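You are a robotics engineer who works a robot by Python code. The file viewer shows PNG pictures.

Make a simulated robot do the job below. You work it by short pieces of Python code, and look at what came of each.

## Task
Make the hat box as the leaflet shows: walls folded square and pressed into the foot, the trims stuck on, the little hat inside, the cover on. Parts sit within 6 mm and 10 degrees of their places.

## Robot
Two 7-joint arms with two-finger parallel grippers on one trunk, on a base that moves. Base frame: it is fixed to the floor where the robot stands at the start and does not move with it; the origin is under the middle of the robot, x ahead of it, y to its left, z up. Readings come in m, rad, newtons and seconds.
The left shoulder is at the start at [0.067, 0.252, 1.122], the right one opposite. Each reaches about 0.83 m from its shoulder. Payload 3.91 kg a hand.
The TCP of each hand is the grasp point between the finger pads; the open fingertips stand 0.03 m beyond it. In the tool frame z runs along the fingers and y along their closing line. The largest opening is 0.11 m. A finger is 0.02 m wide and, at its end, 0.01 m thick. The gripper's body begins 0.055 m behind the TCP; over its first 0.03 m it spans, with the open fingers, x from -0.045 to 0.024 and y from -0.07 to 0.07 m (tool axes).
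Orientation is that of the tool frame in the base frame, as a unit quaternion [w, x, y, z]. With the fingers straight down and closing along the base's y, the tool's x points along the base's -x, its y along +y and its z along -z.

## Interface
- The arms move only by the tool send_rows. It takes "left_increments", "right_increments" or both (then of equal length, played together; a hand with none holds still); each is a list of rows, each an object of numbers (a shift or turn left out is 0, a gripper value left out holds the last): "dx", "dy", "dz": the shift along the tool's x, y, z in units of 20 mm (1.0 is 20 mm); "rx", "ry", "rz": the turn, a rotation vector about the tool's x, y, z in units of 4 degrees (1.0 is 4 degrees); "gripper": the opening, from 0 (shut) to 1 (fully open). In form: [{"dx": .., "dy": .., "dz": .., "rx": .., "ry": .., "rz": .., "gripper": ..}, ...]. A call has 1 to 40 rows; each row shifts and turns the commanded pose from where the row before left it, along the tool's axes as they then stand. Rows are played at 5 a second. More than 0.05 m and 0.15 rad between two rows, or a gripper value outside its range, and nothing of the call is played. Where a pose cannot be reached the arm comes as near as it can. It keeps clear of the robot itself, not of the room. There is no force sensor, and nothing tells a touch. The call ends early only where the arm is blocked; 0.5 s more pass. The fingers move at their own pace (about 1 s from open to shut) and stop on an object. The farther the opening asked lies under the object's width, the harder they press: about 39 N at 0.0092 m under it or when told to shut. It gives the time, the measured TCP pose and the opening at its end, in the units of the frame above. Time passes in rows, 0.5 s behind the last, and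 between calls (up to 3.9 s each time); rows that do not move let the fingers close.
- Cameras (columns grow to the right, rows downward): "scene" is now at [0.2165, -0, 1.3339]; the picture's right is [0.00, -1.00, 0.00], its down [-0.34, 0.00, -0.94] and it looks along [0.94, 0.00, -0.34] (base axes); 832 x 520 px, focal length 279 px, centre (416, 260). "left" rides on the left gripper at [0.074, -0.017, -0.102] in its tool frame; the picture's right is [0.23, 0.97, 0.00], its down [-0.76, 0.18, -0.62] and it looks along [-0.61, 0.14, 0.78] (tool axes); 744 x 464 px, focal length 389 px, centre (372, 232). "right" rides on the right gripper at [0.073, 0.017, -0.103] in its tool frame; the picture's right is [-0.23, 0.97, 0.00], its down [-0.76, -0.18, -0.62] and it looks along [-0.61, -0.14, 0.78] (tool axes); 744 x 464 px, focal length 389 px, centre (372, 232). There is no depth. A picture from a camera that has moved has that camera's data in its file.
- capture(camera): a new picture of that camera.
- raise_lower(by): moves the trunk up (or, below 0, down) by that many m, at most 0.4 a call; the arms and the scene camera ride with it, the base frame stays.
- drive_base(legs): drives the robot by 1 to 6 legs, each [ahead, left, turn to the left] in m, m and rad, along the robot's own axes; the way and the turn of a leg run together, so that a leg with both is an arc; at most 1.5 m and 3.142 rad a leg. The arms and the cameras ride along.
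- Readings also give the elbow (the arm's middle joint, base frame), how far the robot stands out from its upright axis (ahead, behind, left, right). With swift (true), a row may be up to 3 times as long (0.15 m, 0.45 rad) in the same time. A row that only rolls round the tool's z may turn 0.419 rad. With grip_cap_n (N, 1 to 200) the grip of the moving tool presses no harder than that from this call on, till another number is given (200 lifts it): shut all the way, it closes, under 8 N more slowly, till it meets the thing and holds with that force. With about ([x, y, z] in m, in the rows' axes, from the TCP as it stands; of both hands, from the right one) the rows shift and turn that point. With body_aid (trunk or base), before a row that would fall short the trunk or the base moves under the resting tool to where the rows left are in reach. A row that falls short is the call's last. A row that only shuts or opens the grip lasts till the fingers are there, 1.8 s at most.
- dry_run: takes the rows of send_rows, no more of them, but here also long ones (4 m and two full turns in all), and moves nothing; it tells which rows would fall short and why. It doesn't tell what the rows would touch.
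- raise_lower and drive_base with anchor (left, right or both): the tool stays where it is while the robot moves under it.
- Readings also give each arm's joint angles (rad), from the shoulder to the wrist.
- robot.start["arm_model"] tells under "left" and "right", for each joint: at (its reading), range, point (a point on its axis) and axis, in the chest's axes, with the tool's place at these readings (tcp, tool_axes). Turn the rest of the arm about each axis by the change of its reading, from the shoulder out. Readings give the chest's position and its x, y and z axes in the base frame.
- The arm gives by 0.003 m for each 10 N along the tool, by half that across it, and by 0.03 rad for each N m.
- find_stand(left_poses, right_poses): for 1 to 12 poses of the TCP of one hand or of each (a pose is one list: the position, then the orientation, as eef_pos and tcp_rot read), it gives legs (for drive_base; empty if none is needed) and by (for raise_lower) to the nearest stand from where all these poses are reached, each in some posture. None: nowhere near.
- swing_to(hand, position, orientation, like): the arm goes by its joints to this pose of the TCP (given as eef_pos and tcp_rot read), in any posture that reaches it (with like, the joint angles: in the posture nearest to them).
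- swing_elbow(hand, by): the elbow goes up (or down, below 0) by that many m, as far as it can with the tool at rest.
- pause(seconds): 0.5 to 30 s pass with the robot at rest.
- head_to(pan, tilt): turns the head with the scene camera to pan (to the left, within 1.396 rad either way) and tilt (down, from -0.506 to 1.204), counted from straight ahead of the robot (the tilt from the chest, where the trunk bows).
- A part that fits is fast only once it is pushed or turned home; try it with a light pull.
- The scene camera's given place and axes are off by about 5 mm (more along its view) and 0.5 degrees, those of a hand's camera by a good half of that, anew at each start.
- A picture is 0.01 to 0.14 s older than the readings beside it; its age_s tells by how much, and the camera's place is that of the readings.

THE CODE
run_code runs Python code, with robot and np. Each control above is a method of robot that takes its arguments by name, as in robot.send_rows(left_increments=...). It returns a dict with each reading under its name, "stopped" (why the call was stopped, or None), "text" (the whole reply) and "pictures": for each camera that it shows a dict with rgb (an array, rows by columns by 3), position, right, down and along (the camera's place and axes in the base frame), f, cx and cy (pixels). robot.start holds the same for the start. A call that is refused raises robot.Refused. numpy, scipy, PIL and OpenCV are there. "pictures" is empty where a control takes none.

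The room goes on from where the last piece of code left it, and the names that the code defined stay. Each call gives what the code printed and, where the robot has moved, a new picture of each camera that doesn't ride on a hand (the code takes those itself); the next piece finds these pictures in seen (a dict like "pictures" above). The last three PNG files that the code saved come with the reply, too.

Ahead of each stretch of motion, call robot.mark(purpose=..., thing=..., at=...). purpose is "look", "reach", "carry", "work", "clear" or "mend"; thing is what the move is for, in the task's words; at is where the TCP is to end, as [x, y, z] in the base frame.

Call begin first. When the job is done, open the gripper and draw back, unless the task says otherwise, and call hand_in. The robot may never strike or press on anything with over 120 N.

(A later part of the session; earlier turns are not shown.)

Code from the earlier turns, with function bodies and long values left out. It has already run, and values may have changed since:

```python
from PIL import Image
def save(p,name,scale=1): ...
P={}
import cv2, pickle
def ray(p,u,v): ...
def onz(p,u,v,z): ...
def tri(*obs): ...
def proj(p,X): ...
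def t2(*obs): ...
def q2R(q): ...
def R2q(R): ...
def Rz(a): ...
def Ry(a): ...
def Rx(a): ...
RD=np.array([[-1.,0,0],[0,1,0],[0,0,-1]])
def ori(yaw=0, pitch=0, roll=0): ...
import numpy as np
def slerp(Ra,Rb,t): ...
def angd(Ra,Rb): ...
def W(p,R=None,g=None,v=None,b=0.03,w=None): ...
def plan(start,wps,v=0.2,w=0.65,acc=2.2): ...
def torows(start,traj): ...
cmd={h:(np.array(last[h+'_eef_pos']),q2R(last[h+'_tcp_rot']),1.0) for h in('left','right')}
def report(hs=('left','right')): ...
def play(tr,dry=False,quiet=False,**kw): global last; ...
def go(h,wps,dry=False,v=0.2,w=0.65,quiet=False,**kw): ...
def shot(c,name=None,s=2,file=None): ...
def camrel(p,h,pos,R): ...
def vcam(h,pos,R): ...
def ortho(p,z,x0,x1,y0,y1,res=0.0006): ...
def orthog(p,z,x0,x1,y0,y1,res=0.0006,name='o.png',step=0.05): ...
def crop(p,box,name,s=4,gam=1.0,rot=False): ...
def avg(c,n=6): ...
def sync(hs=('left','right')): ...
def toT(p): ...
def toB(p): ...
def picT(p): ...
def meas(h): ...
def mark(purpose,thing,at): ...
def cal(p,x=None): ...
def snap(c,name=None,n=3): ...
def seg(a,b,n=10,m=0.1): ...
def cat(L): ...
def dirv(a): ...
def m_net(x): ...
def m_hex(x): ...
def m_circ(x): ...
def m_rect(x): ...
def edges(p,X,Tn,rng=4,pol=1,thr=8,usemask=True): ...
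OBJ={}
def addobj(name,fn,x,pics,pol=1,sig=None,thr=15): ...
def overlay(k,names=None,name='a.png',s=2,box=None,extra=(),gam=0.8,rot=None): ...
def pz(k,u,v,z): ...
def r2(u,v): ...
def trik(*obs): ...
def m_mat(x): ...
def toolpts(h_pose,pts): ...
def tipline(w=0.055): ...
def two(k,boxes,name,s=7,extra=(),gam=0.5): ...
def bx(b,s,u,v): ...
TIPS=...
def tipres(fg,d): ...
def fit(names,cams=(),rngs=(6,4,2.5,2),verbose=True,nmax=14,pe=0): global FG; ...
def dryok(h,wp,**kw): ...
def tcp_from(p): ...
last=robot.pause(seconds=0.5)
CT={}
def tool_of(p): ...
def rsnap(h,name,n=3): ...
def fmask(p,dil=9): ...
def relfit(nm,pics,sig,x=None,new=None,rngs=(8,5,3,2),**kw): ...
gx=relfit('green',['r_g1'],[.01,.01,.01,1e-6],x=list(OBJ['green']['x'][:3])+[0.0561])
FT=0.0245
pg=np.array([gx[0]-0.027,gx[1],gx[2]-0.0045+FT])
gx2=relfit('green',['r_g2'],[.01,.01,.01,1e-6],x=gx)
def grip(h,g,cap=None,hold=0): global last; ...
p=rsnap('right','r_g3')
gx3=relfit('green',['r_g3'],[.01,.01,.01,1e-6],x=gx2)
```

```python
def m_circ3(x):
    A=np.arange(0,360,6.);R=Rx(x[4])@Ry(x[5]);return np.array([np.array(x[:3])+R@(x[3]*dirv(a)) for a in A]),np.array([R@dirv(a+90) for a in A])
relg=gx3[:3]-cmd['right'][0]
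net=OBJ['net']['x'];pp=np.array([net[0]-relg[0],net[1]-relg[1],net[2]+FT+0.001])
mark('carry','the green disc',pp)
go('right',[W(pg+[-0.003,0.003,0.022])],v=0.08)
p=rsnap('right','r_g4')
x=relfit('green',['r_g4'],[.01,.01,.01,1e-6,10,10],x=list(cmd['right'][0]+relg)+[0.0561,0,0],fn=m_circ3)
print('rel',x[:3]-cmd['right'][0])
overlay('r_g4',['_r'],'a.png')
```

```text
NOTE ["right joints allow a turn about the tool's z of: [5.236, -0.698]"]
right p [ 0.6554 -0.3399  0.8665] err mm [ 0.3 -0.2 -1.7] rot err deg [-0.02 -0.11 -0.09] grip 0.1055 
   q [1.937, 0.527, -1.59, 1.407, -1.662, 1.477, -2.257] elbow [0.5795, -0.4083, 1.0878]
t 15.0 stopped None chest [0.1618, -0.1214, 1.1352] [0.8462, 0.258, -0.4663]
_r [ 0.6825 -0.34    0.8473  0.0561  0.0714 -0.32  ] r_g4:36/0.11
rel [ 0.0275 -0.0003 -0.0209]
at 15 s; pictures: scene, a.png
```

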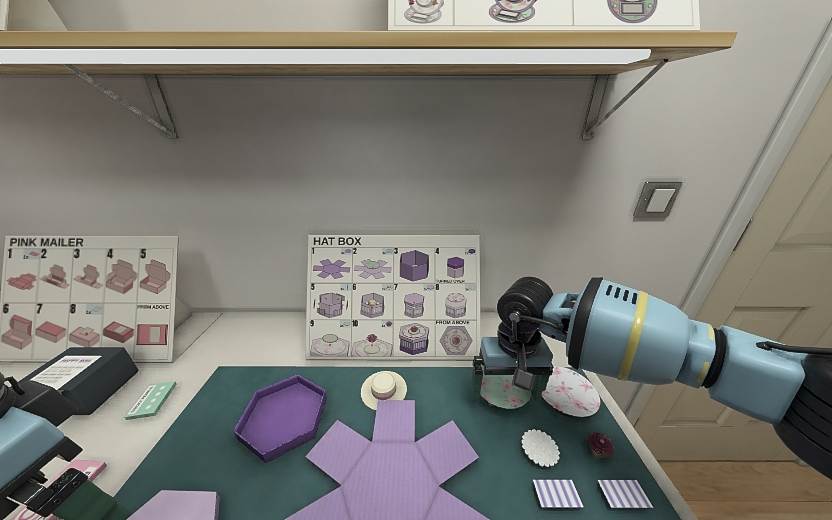

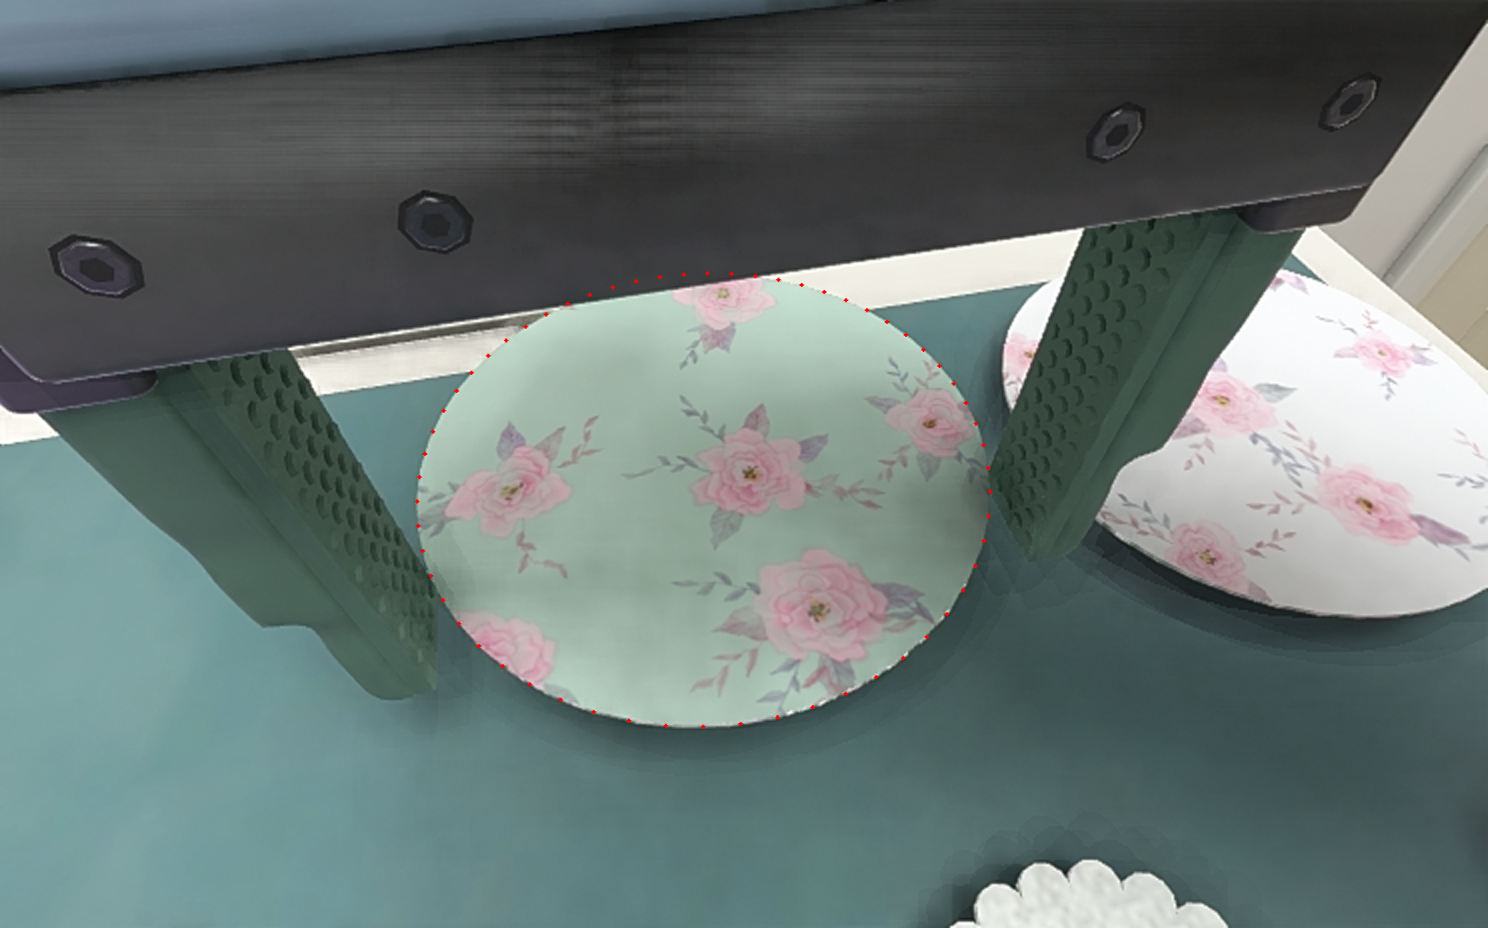

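```python
relg=x[:3]-cmd['right'][0]
pp=np.array([net[0]-relg[0],net[1]-relg[1],net[2]+FT+0.001])
wp=[W(pg+[-0.02,0.025,0.035],b=0.03),W(pp+[0.01,-0.02,0.035],b=0.03),W(pp+[0,0,0.014])]
mark('carry','the green disc',pp)
go('right',wp,v=0.2)
p=rsnap('right','r_g5');print(p['shift'])
x=relfit('green',['r_g5'],[.01,.01,.01,1e-6,10,10],x=list(cmd['right'][0]+relg)+[0.0561,0,0],fn=m_circ3,pol=0,thr=6,new='_g')
print('rel',x[:3]-cmd['right'][0])
xn=relfit('net',['r_g5'],[.01,.01,.01,3,1e-6,1e-6])
overlay('r_g5',['_r','_g'],'a.png')
```

```text
NOTE ["right joints allow a turn about the tool's z of: [4.712, -1.396]"]
right p [ 0.4871 -0.1253  0.8638] err mm [-0.7  0.1  0.7] rot err deg [-0.02 -0.11 -0.09] grip 0.1055 
   q [1.895, 0.14, -1.616, 1.737, -1.74, 1.532, -1.539] elbow [0.5722, -0.2805, 1.0709]
t 17.5 stopped None chest [0.1618, -0.1214, 1.1352] [0.8462, 0.258, -0.4663]
[-0.0001 -0.0004 -0.0016]
_g [ 0.5154 -0.1256  0.842   0.0561 -0.015  -0.1901] r_g5:38/0.16
rel [ 0.0276 -0.0003 -0.021 ]
_r [ 0.5169 -0.1266  0.8235 -0.3199  0.1449  0.0369] r_g5:35/0.17
at 17 s; pictures: scene, a.png
```

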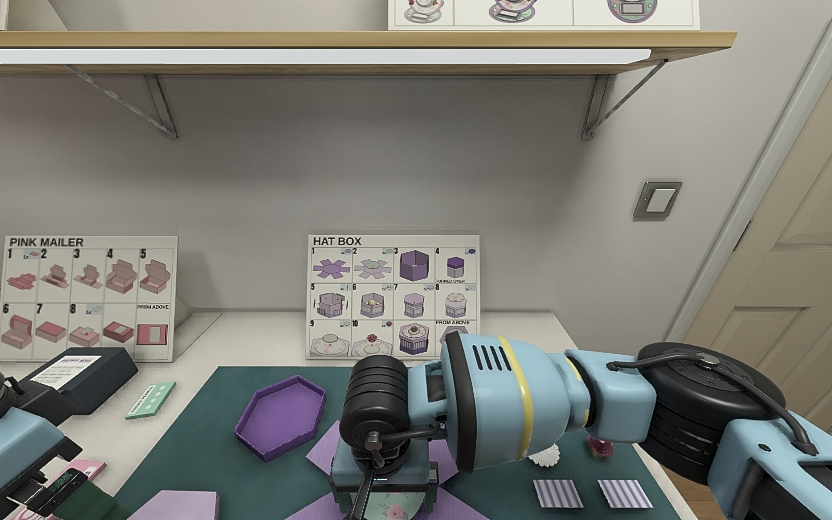

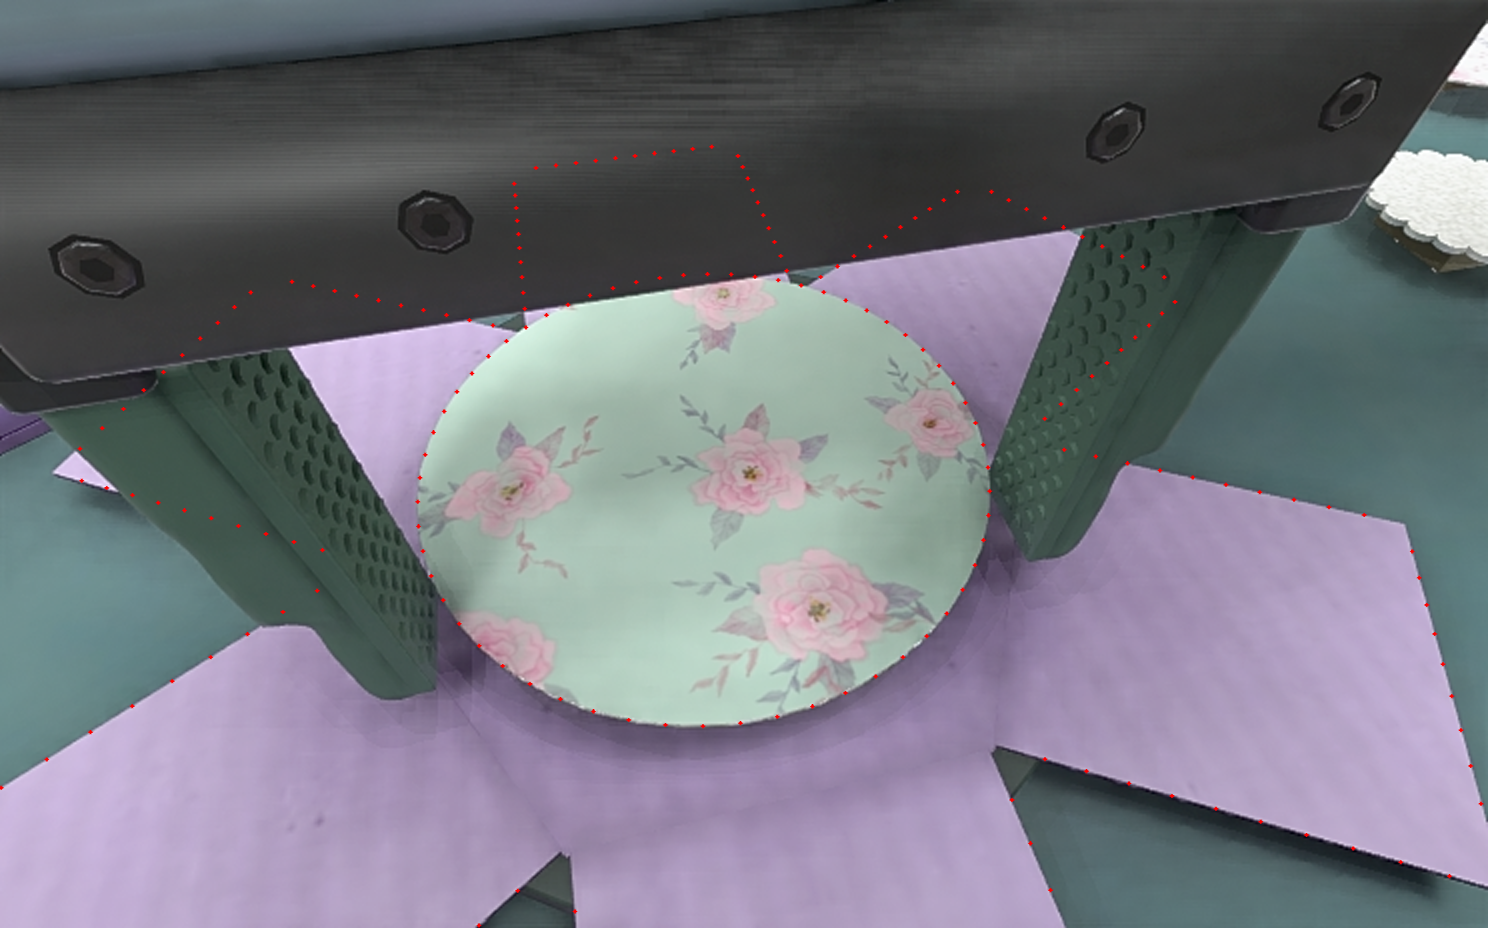

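```python
relg=x[:3]-cmd['right'][0]
pp=np.array([xn[0]-relg[0],xn[1]-relg[1],xn[2]+FT+0.0003])
mark('carry','the green disc',pp)
go('right',[W(pp)],v=0.04)
p=rsnap('right','r_g6')
mark('clear','the green disc',pp+[0,0,0.04])
grip('right',1.0)
p=rsnap('right','r_g7')
xn=relfit('net',['r_g7'],[.01,.01,.01,3,1e-6,1e-6])
x=relfit('green',['r_g7'],[.01,.01,.01,1e-6,10,10],x=list(xn[:3]+[0,0,0.0012])+[0.0561,0,0],fn=m_circ3,pol=0,thr=4,new='_g')
overlay('r_g7',[],'a.png')
```

```text
NOTE ["right joints allow a turn about the tool's z of: [4.712, -1.396]"]
right p [ 0.4869 -0.126   0.8496] err mm [-2.3  0.4  1.3] rot err deg [-0.02 -0.11 -0.09] grip 0.1055 
   q [1.874, 0.141, -1.634, 1.723, -1.765, 1.511, -1.55] elbow [0.5721, -0.2803, 1.0638]
t 18.5 stopped None chest [0.1616, -0.1216, 1.1353] [0.8463, 0.2581, -0.466]
right grip 0.11 t 19.1 None
_r [ 0.5168 -0.1273  0.8222 -0.3909  0.1449  0.0369] r_g7:26/0.13
_g [ 0.5174 -0.1265  0.8232  0.0561 -0.02   -0.0125] r_g7:47/0.05
at 19 s; pictures: scene, a.png
```

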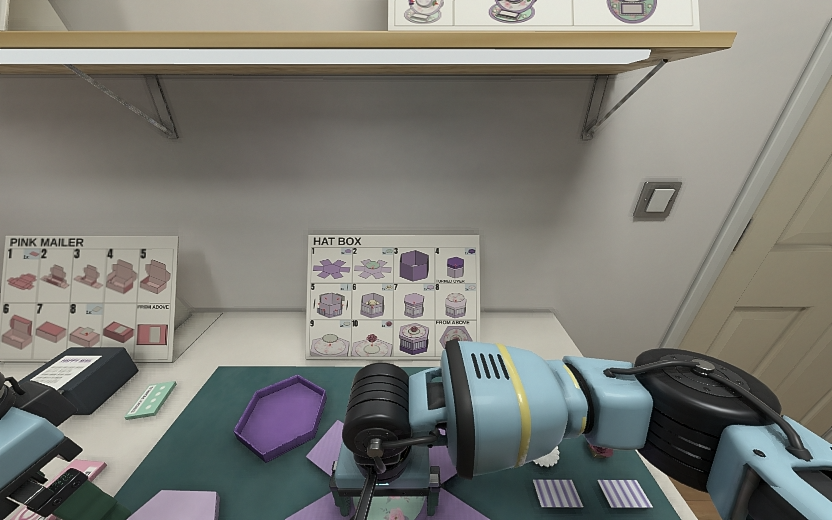

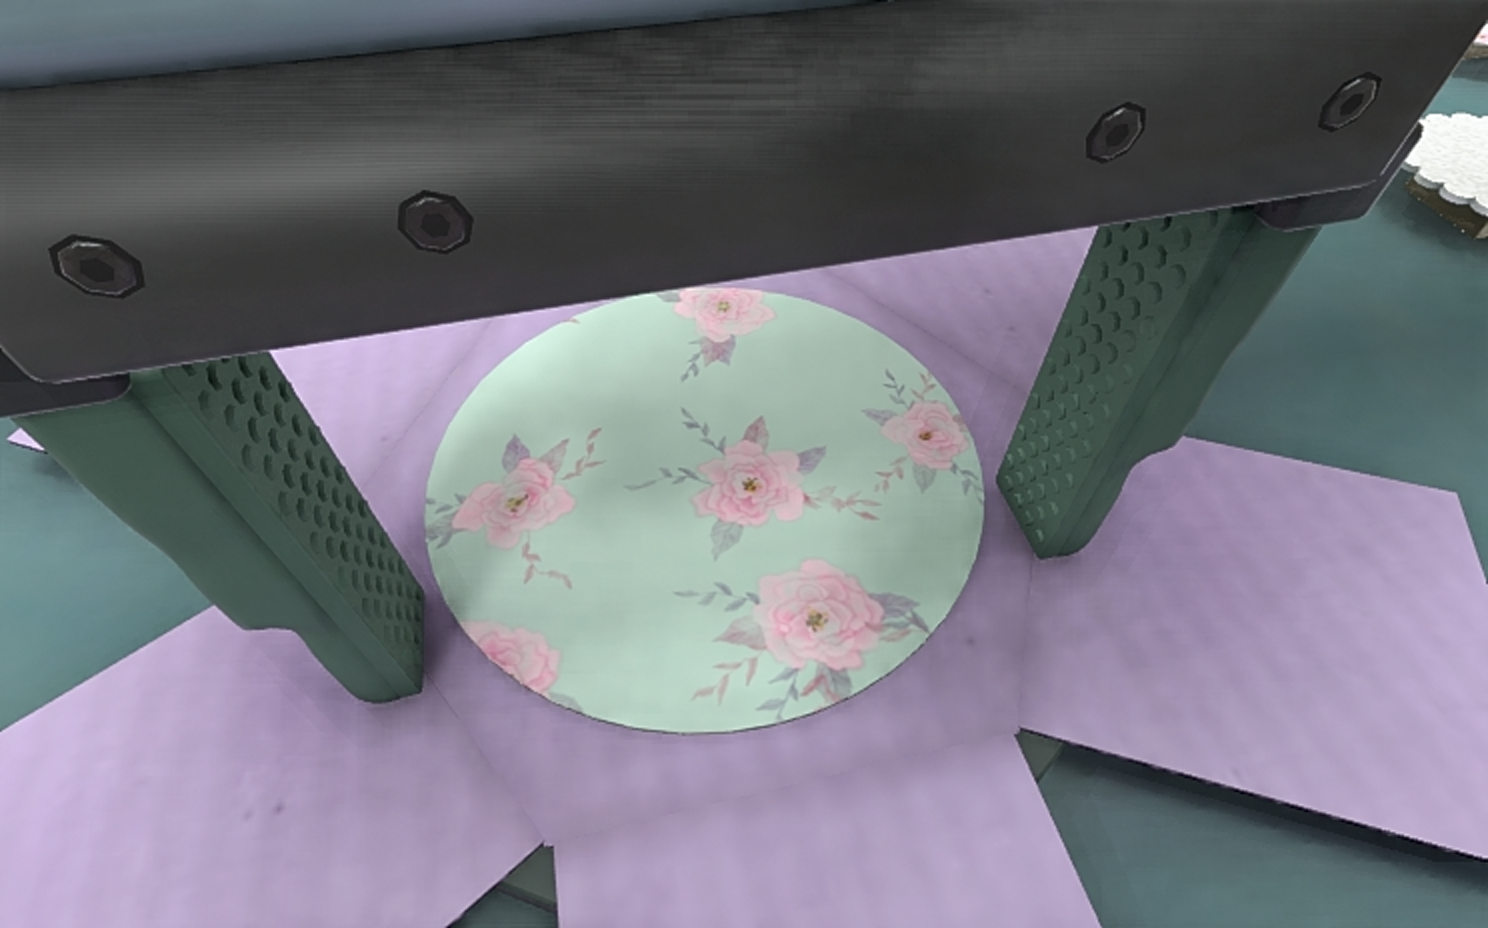

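```python
def cropk(k,box,s,gam=0.5):
    overlay(k,[],'tmp.bmp',s,box,(),gam);return np.array(Image.open('tmp.bmp'))
def montage(ims,name,cols=3):
    h=max(i.shape[0] for i in ims);w=max(i.shape[1] for i in ims)
    rows=int(np.ceil(len(ims)/cols));M=np.zeros((h*rows,w*cols,3),np.uint8)
    for j,i in enumerate(ims):M[j//cols*h:j//cols*h+i.shape[0],j%cols*w:j%cols*w+i.shape[1]]=i
    Image.fromarray(M).save(name)
def around(k,X,r=30,s=8,gam=0.45):
    u,v=proj(cal(P[k]),X).round().astype(int);H,Wd=P[k]['rgb'].shape[:2]
    u=np.clip(u,r,Wd-r);v=np.clip(v,r,H-r);return cropk(k,(u-r,v-r,u+r,v+r),s,gam)
c=OBJ['net']['x'][:3]
montage([around('r_g5',c+0.085*dirv(-150)),around('r_g5',c+0.085*dirv(150)),around('r_g5',c+0.085*dirv(30)),around('r_g7',c+0.085*dirv(-150)),around('left1',c+0.085*dirv(150)),around('left2',c+0.085*dirv(150))],'a.png')
```

```text
at 19 s; pictures: a.png
```

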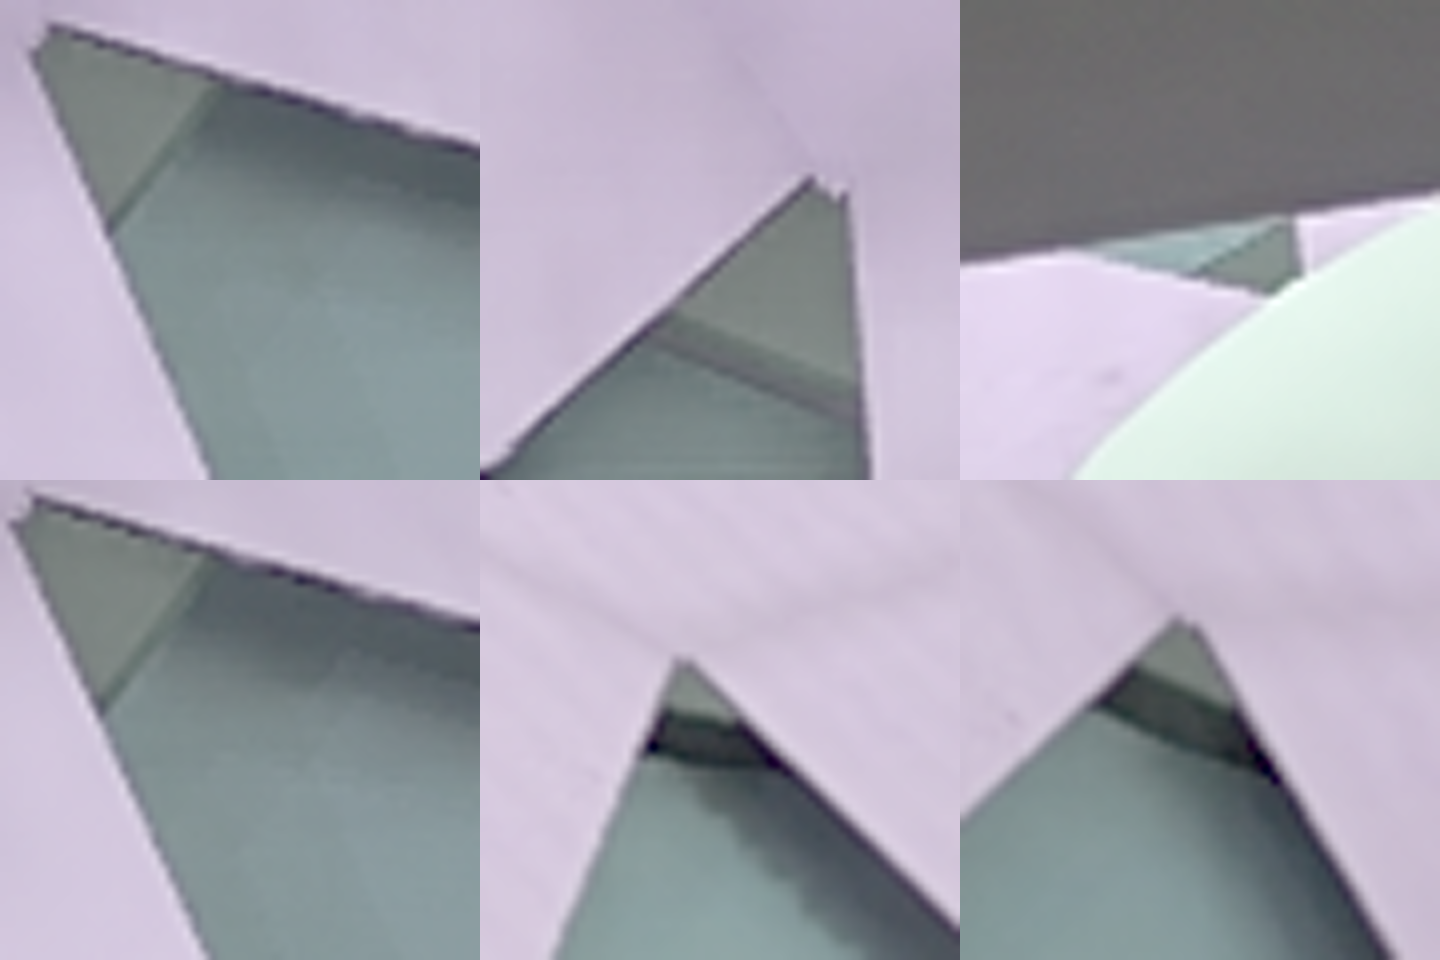

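```python
UP=np.array([0,0,1.])
KT=np.array([0.0096,0,FT])
def kpose(K,al,phi):
    R=ori(al,-phi);return np.asarray(K)-R@KT,R
def polar(c,al,rho,th):
    # about the hinge of the flap at azimuth al; c = middle of the net's top face
    H=np.array(c[:3])+dirv(al)*0.065-UP*0.0006
    return H+rho*(np.cos(np.radians(th))*dirv(al)+np.sin(np.radians(th))*UP)
c=np.array([0.5158,-0.1262,0.8232]);AL=-60.35
pre=kpose(polar(c,AL,0.090,2),AL,20)
pL=c+UP*(FT+0.001)
wpR=[W(cmd['right'][0]+[0,-0.005,0.035],g=1.0,b=0.025),W(pre[0]+[-0.01,-0.01,0.03],pre[1],g=0.0,b=0.025),W(pre[0])]
wpL=[W(pL+[-0.03,0.13,0.10],ori(-40),g=0.3,b=0.06),W(pL+[0,0,0.04],ori(-75),g=0.0,b=0.03),W(pL+[0,0,0.012])]
tR=plan(cmd['right'],wpR,0.2);tL=plan(cmd['left'],wpL,0.2)
print(len(tR),len(tL))
tL=[cmd['left']]*2+tL
play({'left':tL,'right':tR},dry=True)
arc=[kpose(polar(c,AL,r,t),AL,f) for r,t,f in[(0.078,-3,20),(0.075,15,45),(0.055,45,55),(0.055,80,62),(0.055,110,65)]]
t2=plan(tR[-1],[W(p,R) for p,R in arc],0.2)
play({'left':tL,'right':tR+[tR[-1]]*(len(tL)-len(tR))+t2},dry=True)
```

```text
12 12
14 rows; dry: every row is in reach
23 rows; dry: every row is in reach
at 19 s; pictures: scene
```

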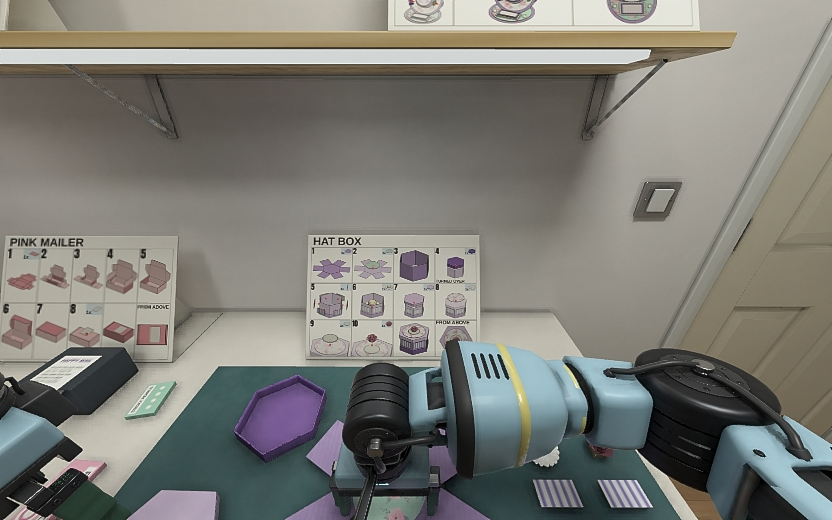

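```python
from scipy.spatial import cKDTree
def boxpts(lo,hi,d=0.006):
    ax=[np.linspace(l,h,max(2,int((h-l)/d)+2)) for l,h in zip(lo,hi)]
    G=np.stack(np.meshgrid(*ax,indexing='ij'),-1).reshape(-1,3)
    on=((np.abs(G-lo)<1e-9)|(np.abs(G-hi)<1e-9)).any(1);return G[on]
def cloud(h,g,parts=False):
    w=g*0.055;sy=-1 if h=='left' else 1;F=[]
    for s in(-1,1):
        for lo,hi in(((-.0096,w,-0.003),(.0096,w+.010,FT)),((-.0096,w,-0.055),(.0096,w+.016,-0.003))):
            b=boxpts(np.array(lo),np.array(hi),0.004);b[:,1]*=s;F.append(b)
    B=[boxpts(np.array([-.045,-.057,-.11]),np.array([.024,.057,-.055])),boxpts(np.array([-.012,-w-.016,-.08]),np.array([.012,w+.016,-.055]))]
    C=[boxpts(np.array([.05,sy*.017-.028,-.14]),np.array([.105,sy*.017+.028,-.083]))]
    Wr=np.array([[.052*np.cos(a),.052*np.sin(a),z] for a in np.linspace(0,6.28,36) for z in np.arange(-.11,-.25,-.008)])
    if parts:return np.concatenate(F),np.concatenate(B+C+[Wr])
    return np.concatenate(F+B+C+[Wr])
def wcloud(h,s): return s[0]+cloud(h,s[2])@s[1].T
def clear2(tL,tR):
    n=max(len(tL),len(tR));out=[]
    for i in range(n):
        a=wcloud('left',tL[min(i,len(tL)-1)]);b=wcloud('right',tR[min(i,len(tR)-1)])
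        out.append(cKDTree(a).query(b)[0].min())
    return np.round(np.array(out)*1000).astype(int)
print(clear2(tL,tR));print(clear2(tL[-1:],t2))
print(np.round([wcloud('right',s)[:,2].min() for s in tR],3))
```

```text
[177 184 185 175 150 128 110 100 105 112  95  60  44  44]
[36 44 59 74 85 83 55 40 33]
[0.835 0.855 0.856 0.854 0.853 0.852 0.851 0.851 0.85  0.848 0.83  0.819]
at 19 s; pictures: none, as the robot has not moved
```

```python
mark('reach','the first wall, and the green disc to press it on',pre[0])
play({'left':tL,'right':tR},grip_cap_n=20)
p=rsnap('right','r_f1');print(p['shift']);p=rsnap('left','l_f1');print(p['shift']);snap('scene','s_f1')
xr=relfit('net',['r_f1'],[.01,.01,.01,3,1e-6,1e-6],new='_r')
xl=relfit('net',['l_f1'],[.01,.01,.01,3,1e-6,1e-6],new='_l')
overlay('r_f1',['_r'],'a.png');overlay('l_f1',['_l'],'b.png')
```

```text
NOTE ["left joints allow a turn about the tool's z of: [0.0, -6.109]", "right joints allow a turn about the tool's z of: [4.189, -1.745]"]
left p [ 0.5163 -0.1266  0.8601] err mm [ 0.5 -0.4 -0.6] rot err deg [0.  0.  0.1] grip 0.0401 
   q [2.002, 0.347, -1.728, 1.82, -1.667, 1.415, -2.964] elbow [0.3898, 0.3035, 1.1003]
right p [ 0.6019 -0.2769  0.8455] err mm [ 0.8 -0.9  0. ] rot err deg [ 0.03  0.07 -0.03] grip 0.0351 
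   q [1.768, 0.539, -1.435, 1.485, -1.492, 1.4, -1.19] elbow [0.5704, -0.409, 1.0425]
t 22.4 stopped None chest [0.163, -0.1213, 1.1333] [0.8453, 0.2577, -0.4681]
[-0.0013  0.0011  0.0005]
[-0.0002 -0.0016 -0.0005]
_r [ 0.5161 -0.128   0.8242 -0.2427  0.1449  0.0369] r_f1:26/0.20
_l [ 0.5155 -0.1278  0.8242 -0.3845  0.1449  0.0369] l_f1:44/0.13
at 23 s; pictures: scene, a.png, b.png
```

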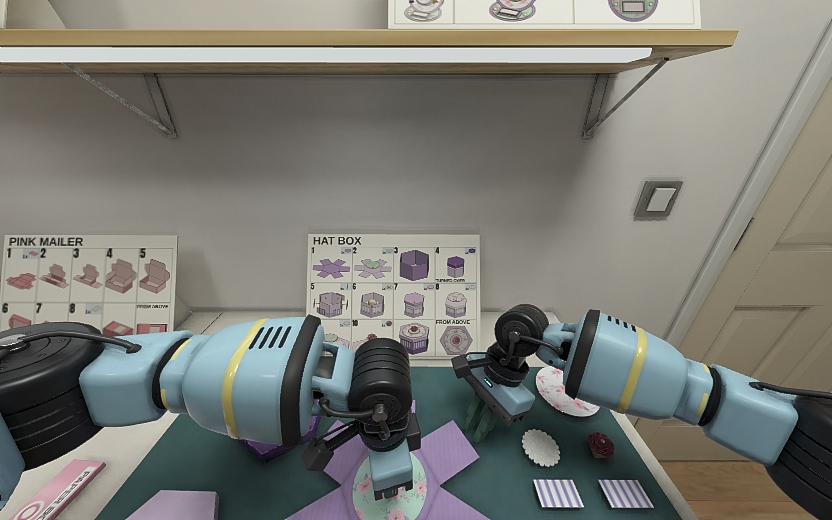

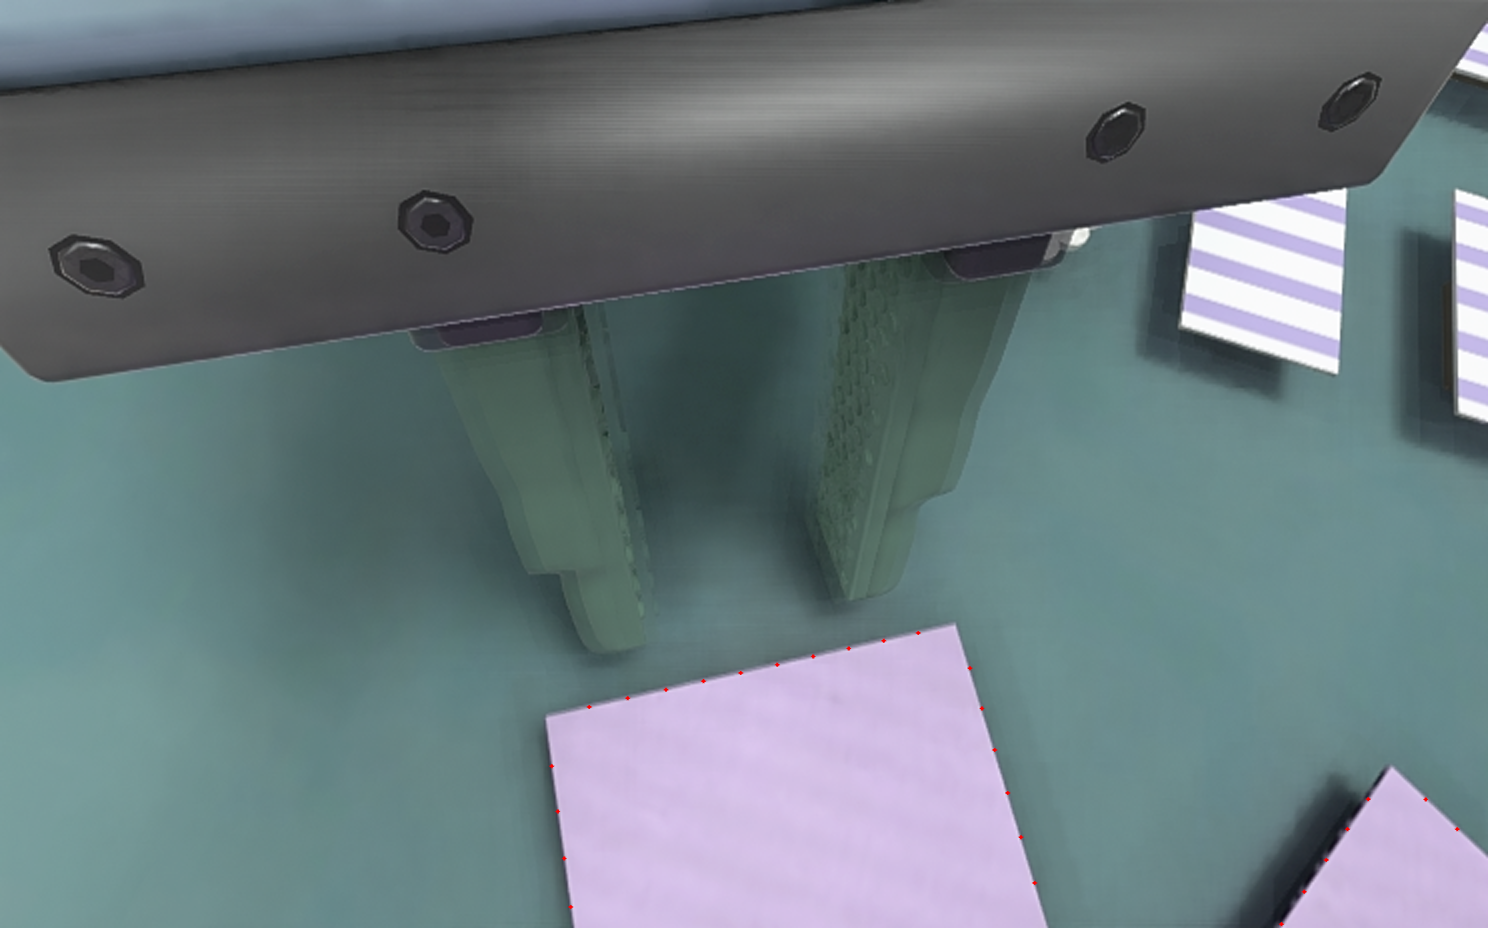

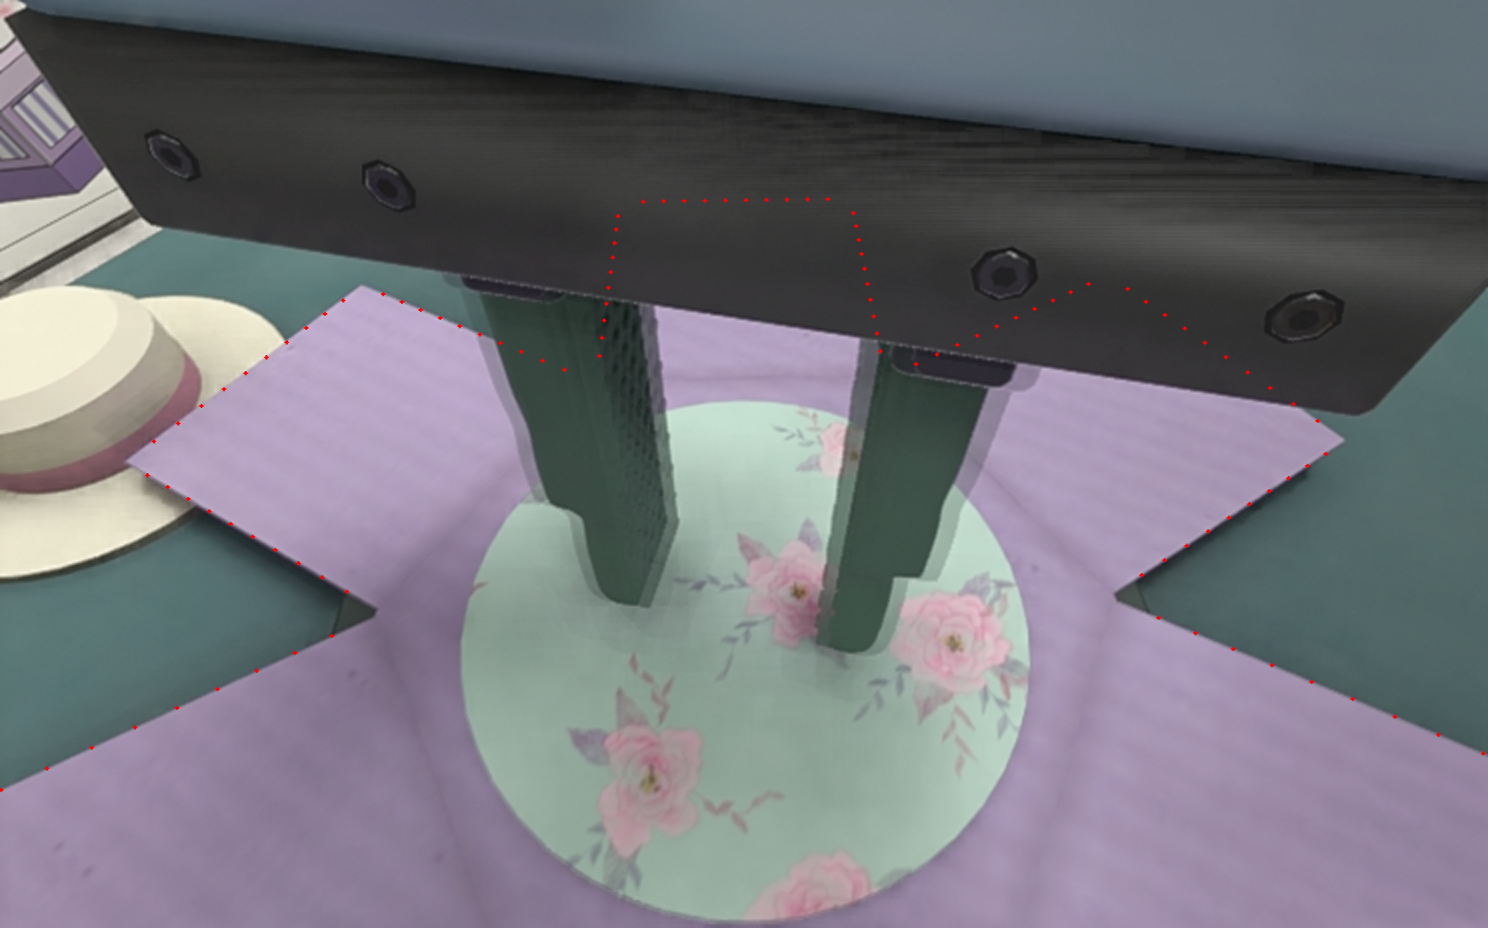

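```python
cL=xl[:3].copy();zL=cL[2]+0.001+FT
pL=np.array([cL[0],cL[1],zL-0.004])
mark('work','the green disc: press it on',pL)
tL=plan(cmd['left'],[W(pL)],0.03)
tL=[cmd['left']]+tL
play({'left':tL,'right':[cmd['right']]*len(tL)},grip_cap_n=200)
p=rsnap('left','l_f2');print(p['shift']);p=rsnap('right','r_f2')
xr=relfit('net',['r_f2'],[.01,.01,.01,3,1e-6,1e-6],new='_r')
xl2=relfit('net',['l_f2'],[.01,.01,.01,3,1e-6,1e-6],x=xl-[0,0,0.003,0,0,0],new='_l')
overlay('r_f2',['_r'],'a.png');overlay('l_f2',['_l'],'b.png')
```

```text
NOTE ["left joints allow a turn about the tool's z of: [0.0, -6.109]", "right joints allow a turn about the tool's z of: [4.189, -1.745]"]
left p [ 0.516  -0.1272  0.8507] err mm [0.5 0.6 5. ] rot err deg [-0.08 -0.08  0.  ] grip 0.0001 
   q [1.984, 0.34, -1.738, 1.81, -1.688, 1.401, -2.965] elbow [0.3894, 0.2988, 1.0934]
right p [ 0.6014 -0.2767  0.8459] err mm [ 0.3 -0.7  0.4] rot err deg [ 0.03  0.07 -0.03] grip 0.0001 
   q [1.768, 0.539, -1.433, 1.484, -1.492, 1.4, -1.19] elbow [0.5704, -0.409, 1.0425]
t 24.8 stopped None chest [0.1606, -0.1224, 1.1328] [0.8456, 0.2579, -0.4674]
[-0.0005 -0.002  -0.004 ]
_r [ 0.5169 -0.1282  0.824  -0.3698  0.1449  0.0369] r_f2:26/0.15
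_l [ 0.5153 -0.1278  0.8189 -0.5217  0.1449  0.0369] l_f2:47/0.14
at 25 s; pictures: scene, a.png, b.png
```

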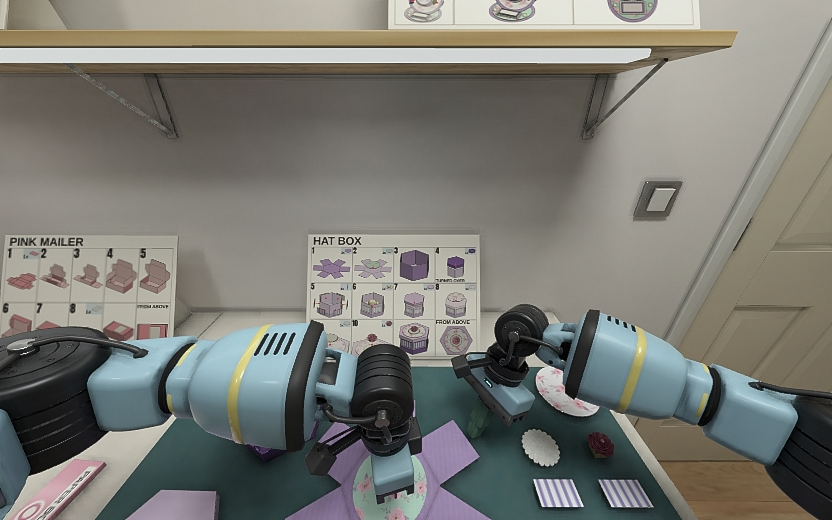

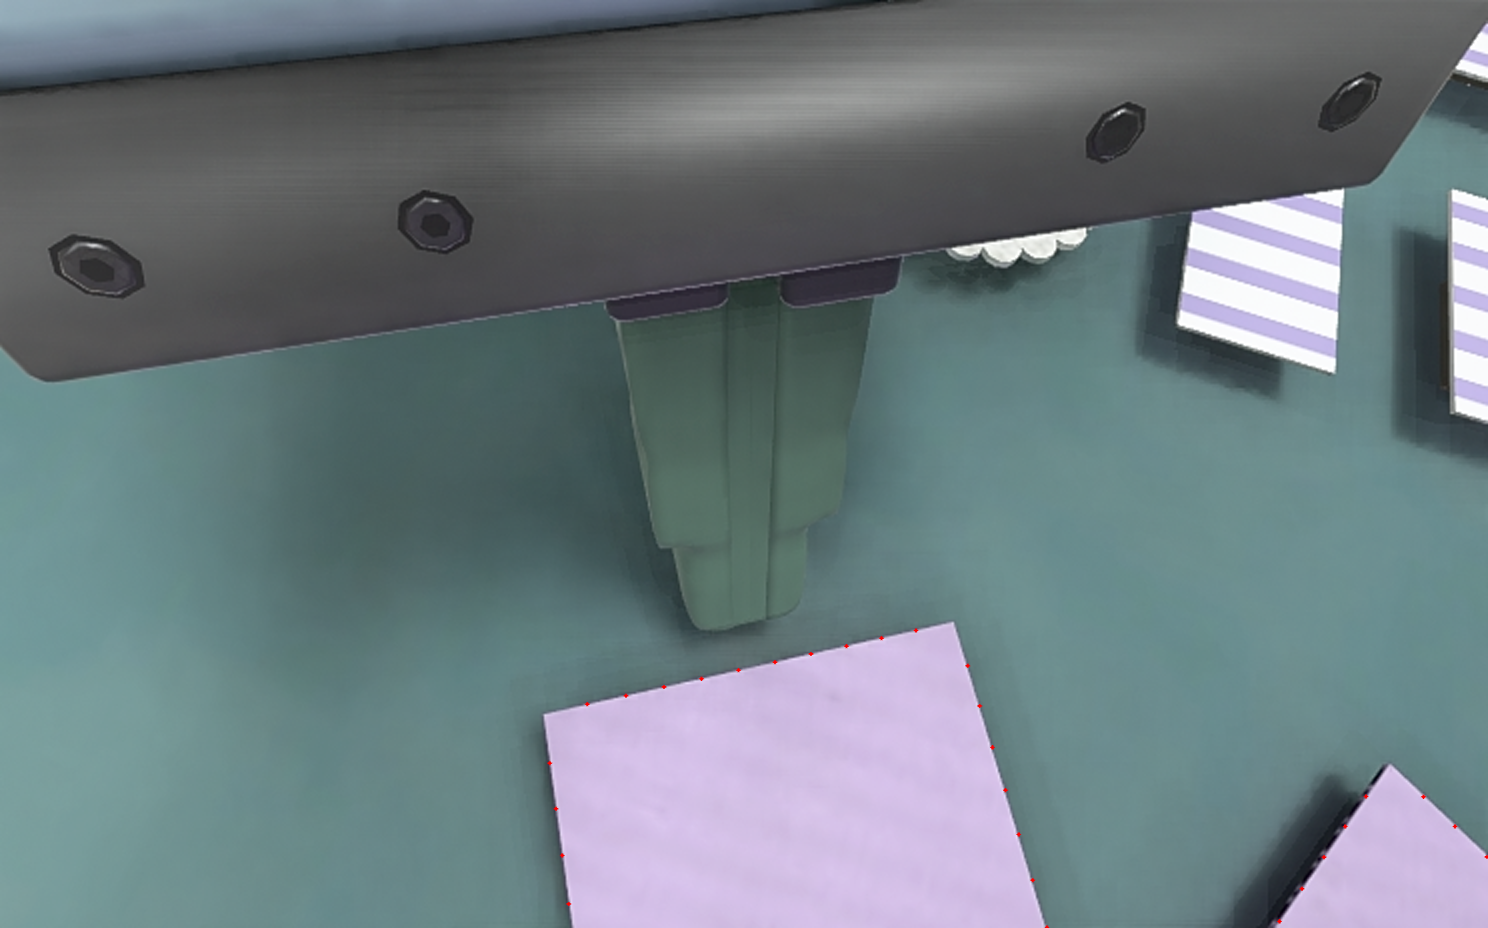

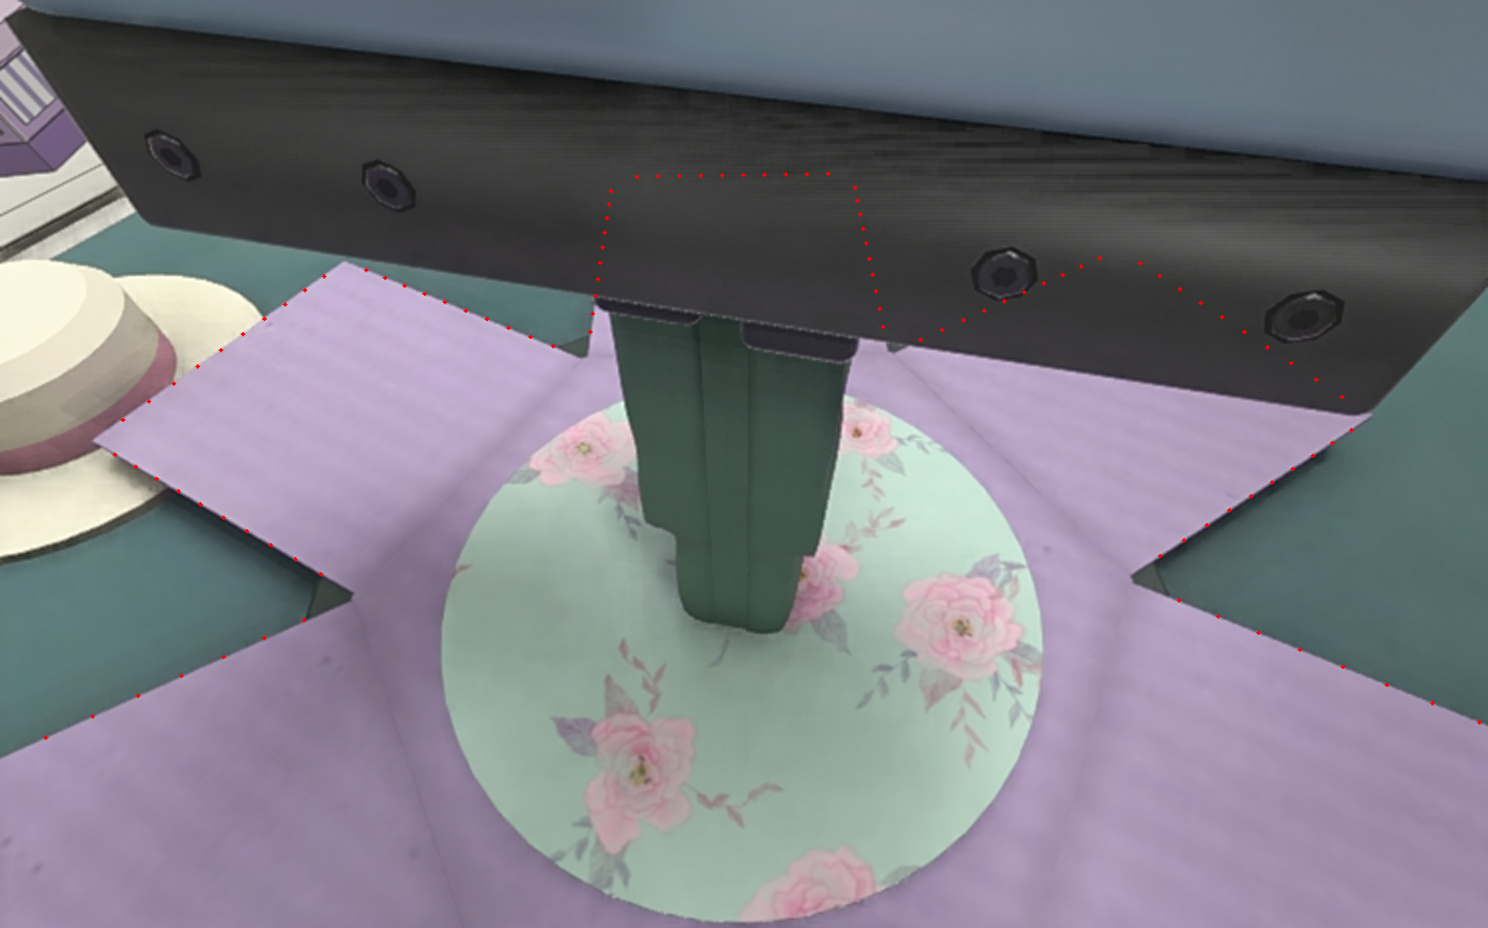

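```python
x=relfit('green',['l_f2'],[.01,.01,.01,1e-6],x=list(xl2[:3]+[0,0,0.001])+[0.056],pol=0,thr=4,new='_g');print('tip',cmd['left'][0][2]-x[2])
def ring(c,r,z): return np.array([[c[0]+r*np.cos(a),c[1]+r*np.sin(a),z] for a in np.radians(np.arange(0,360,2.5))])
c0=OBJ['net']['x'][:3]
def around(k,X,r=30,s=8,gam=0.45,extra=()):
    u,v=proj(cal(P[k]),X).round().astype(int);H,Wd=P[k]['rgb'].shape[:2]
    u=np.clip(u,r,Wd-r);v=np.clip(v,r,H-r);overlay(k,[],'tmp.bmp',s,(u-r,v-r,u+r,v+r),extra,gam);return np.array(Image.open('tmp.bmp'))
ex=[ring(c0,0.083,c0[2]-0.0014),ring(c0,0.083,c0[2]-0.0134)]
montage([around(k,c0+0.083*dirv(a),20,12,extra=ex) for k,a in[('left1',150),('left2',150),('left1',30),('right0',-150),('left0',90),('scene3',150)]],'a.png')
```

```text
_g [ 0.5156 -0.1274  0.8195  0.056 ] l_f2:47/0.10
tip 0.02620451539212132
at 25 s; pictures: a.png
```

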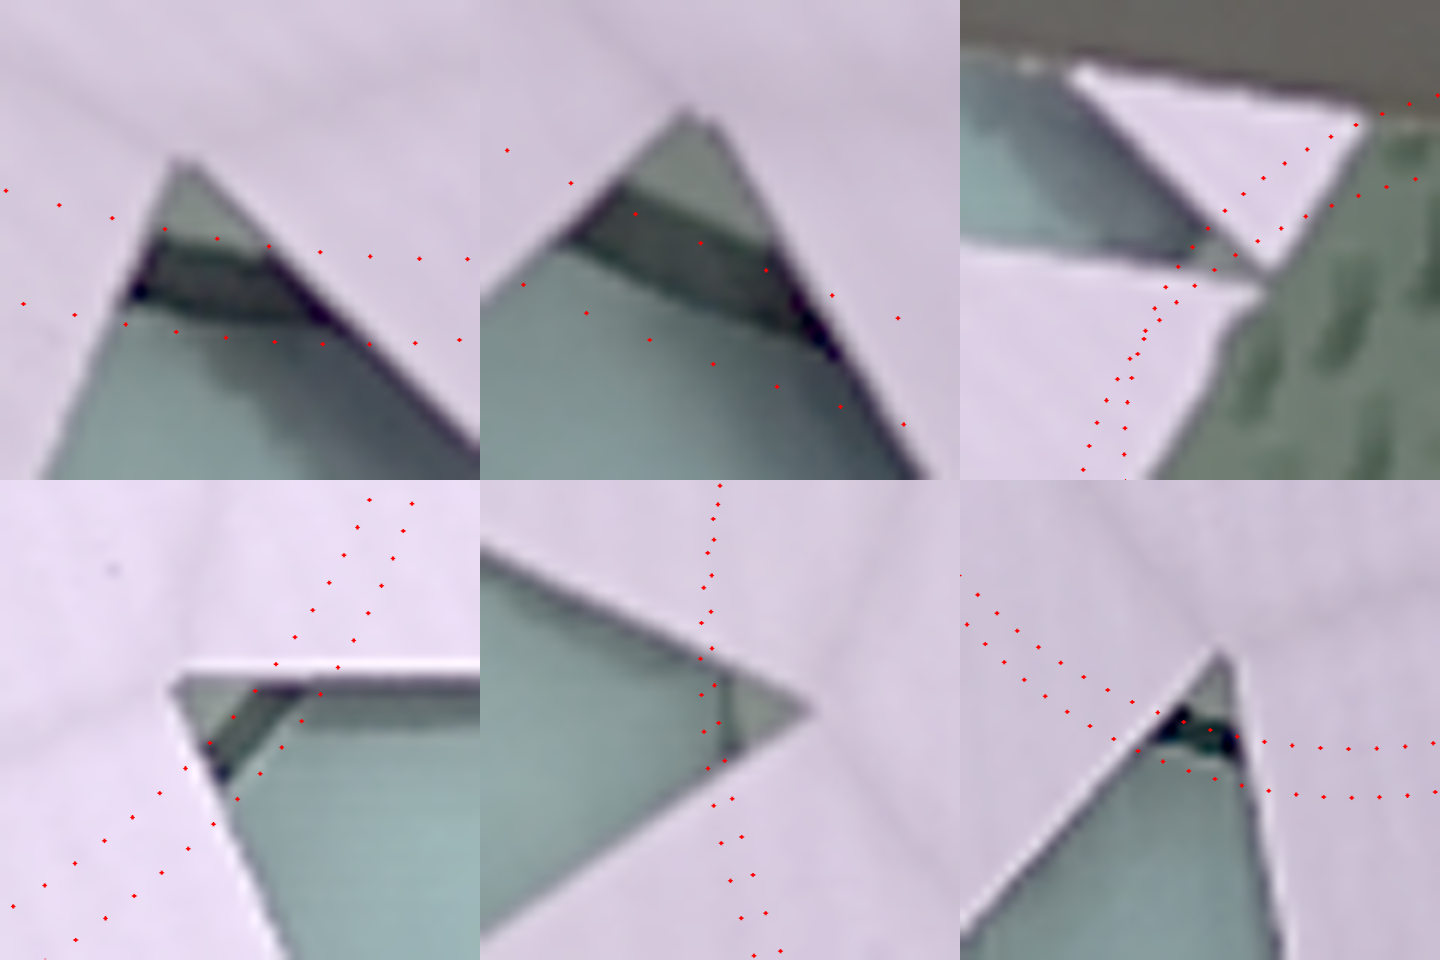

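```python
KT=np.array([0.0096,0,0.0255])
def fdir(al,a): return np.cos(np.radians(a))*dirv(al)+np.sin(np.radians(a))*UP
def hookK(c,al,a,phi,delta,s=0.0036):
    E=polar(c,al,0.0798-delta,a)-0.0006*fdir(al,a+90)
    return E+s*ori(al,-phi)[:,2]
def hookpath(c,al,delta=0.001):
    L=[]
    for a,phi in[(0,15),(3,22),(7,31),(12,41),(17,48)]:
        p,R=kpose(hookK(c,al,a,phi,delta),al,phi);L.append(W(p,R,b=0.002,v=0.04))
    return L
cR=np.array([0.5165,-0.1281,0.8241]);AL=-60.35
p0,R0=kpose(hookK(cR,AL,0,15,-0.003),AL,15)
hp=hookpath(cR,AL)
tR=plan(cmd['right'],[W(p0,R0,b=0.002,v=0.04),W(hp[0]['p'],hp[0]['R'],v=0.02)])
tR+=plan(tR[-1],hp[1:],w=0.55)
print(len(tR),np.round([wcloud('right',s)[:,2].min() for s in tR],4))
zc=cmd['left'][0][2]+0.005   # height at which the left tips just touch
pL=np.array([cL[0],cL[1],zc-0.0035])
tL=plan(cmd['left'],[W(pL)],0.02)
print(clear2(tL,tR))
mark('work','the first wall: fold it up',tR[-1][0])
play({'left':tL,'right':tR})
p=rsnap('left','l_f3');p=rsnap('right','r_f3');print(p['shift'])
overlay('r_f3',[],'a.png');overlay('l_f3',[],'b.png')
```

```text
13 [0.8185 0.8167 0.8154 0.8154 0.8154 0.8158 0.8169 0.8186 0.8206 0.8229 0.8259 0.8287 0.83  ]
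[ 40  32  25  23  22  25  34  47  61  75  89  98 102]
NOTE ["left joints allow a turn about the tool's z of: [0.0, -6.109]", "right joints allow a turn about the tool's z of: [5.061, -1.571]"]
left p [ 0.5161 -0.1274  0.8507] err mm [0.6 0.5 3.5] rot err deg [0. 0. 0.] grip 0.0001 
   q [1.981, 0.34, -1.74, 1.808, -1.688, 1.4, -2.967] elbow [0.3898, 0.2978, 1.0951]
right p [ 0.597  -0.2707  0.8528] err mm [-0.3 -0.7 -0.7] rot err deg [ 0.04 -0.36  0.07] grip 0.0001 
   q [1.613, 0.548, -1.262, 1.283, -1.115, 1.415, -1.496] elbow [0.5569, -0.4201, 1.007]
t 28.0 stopped None chest [0.1629, -0.1218, 1.1336] [0.8464, 0.2581, -0.4658]
[ 0.0006 -0.0006  0.001 ]
at 28 s; pictures: scene, a.png, b.png
```

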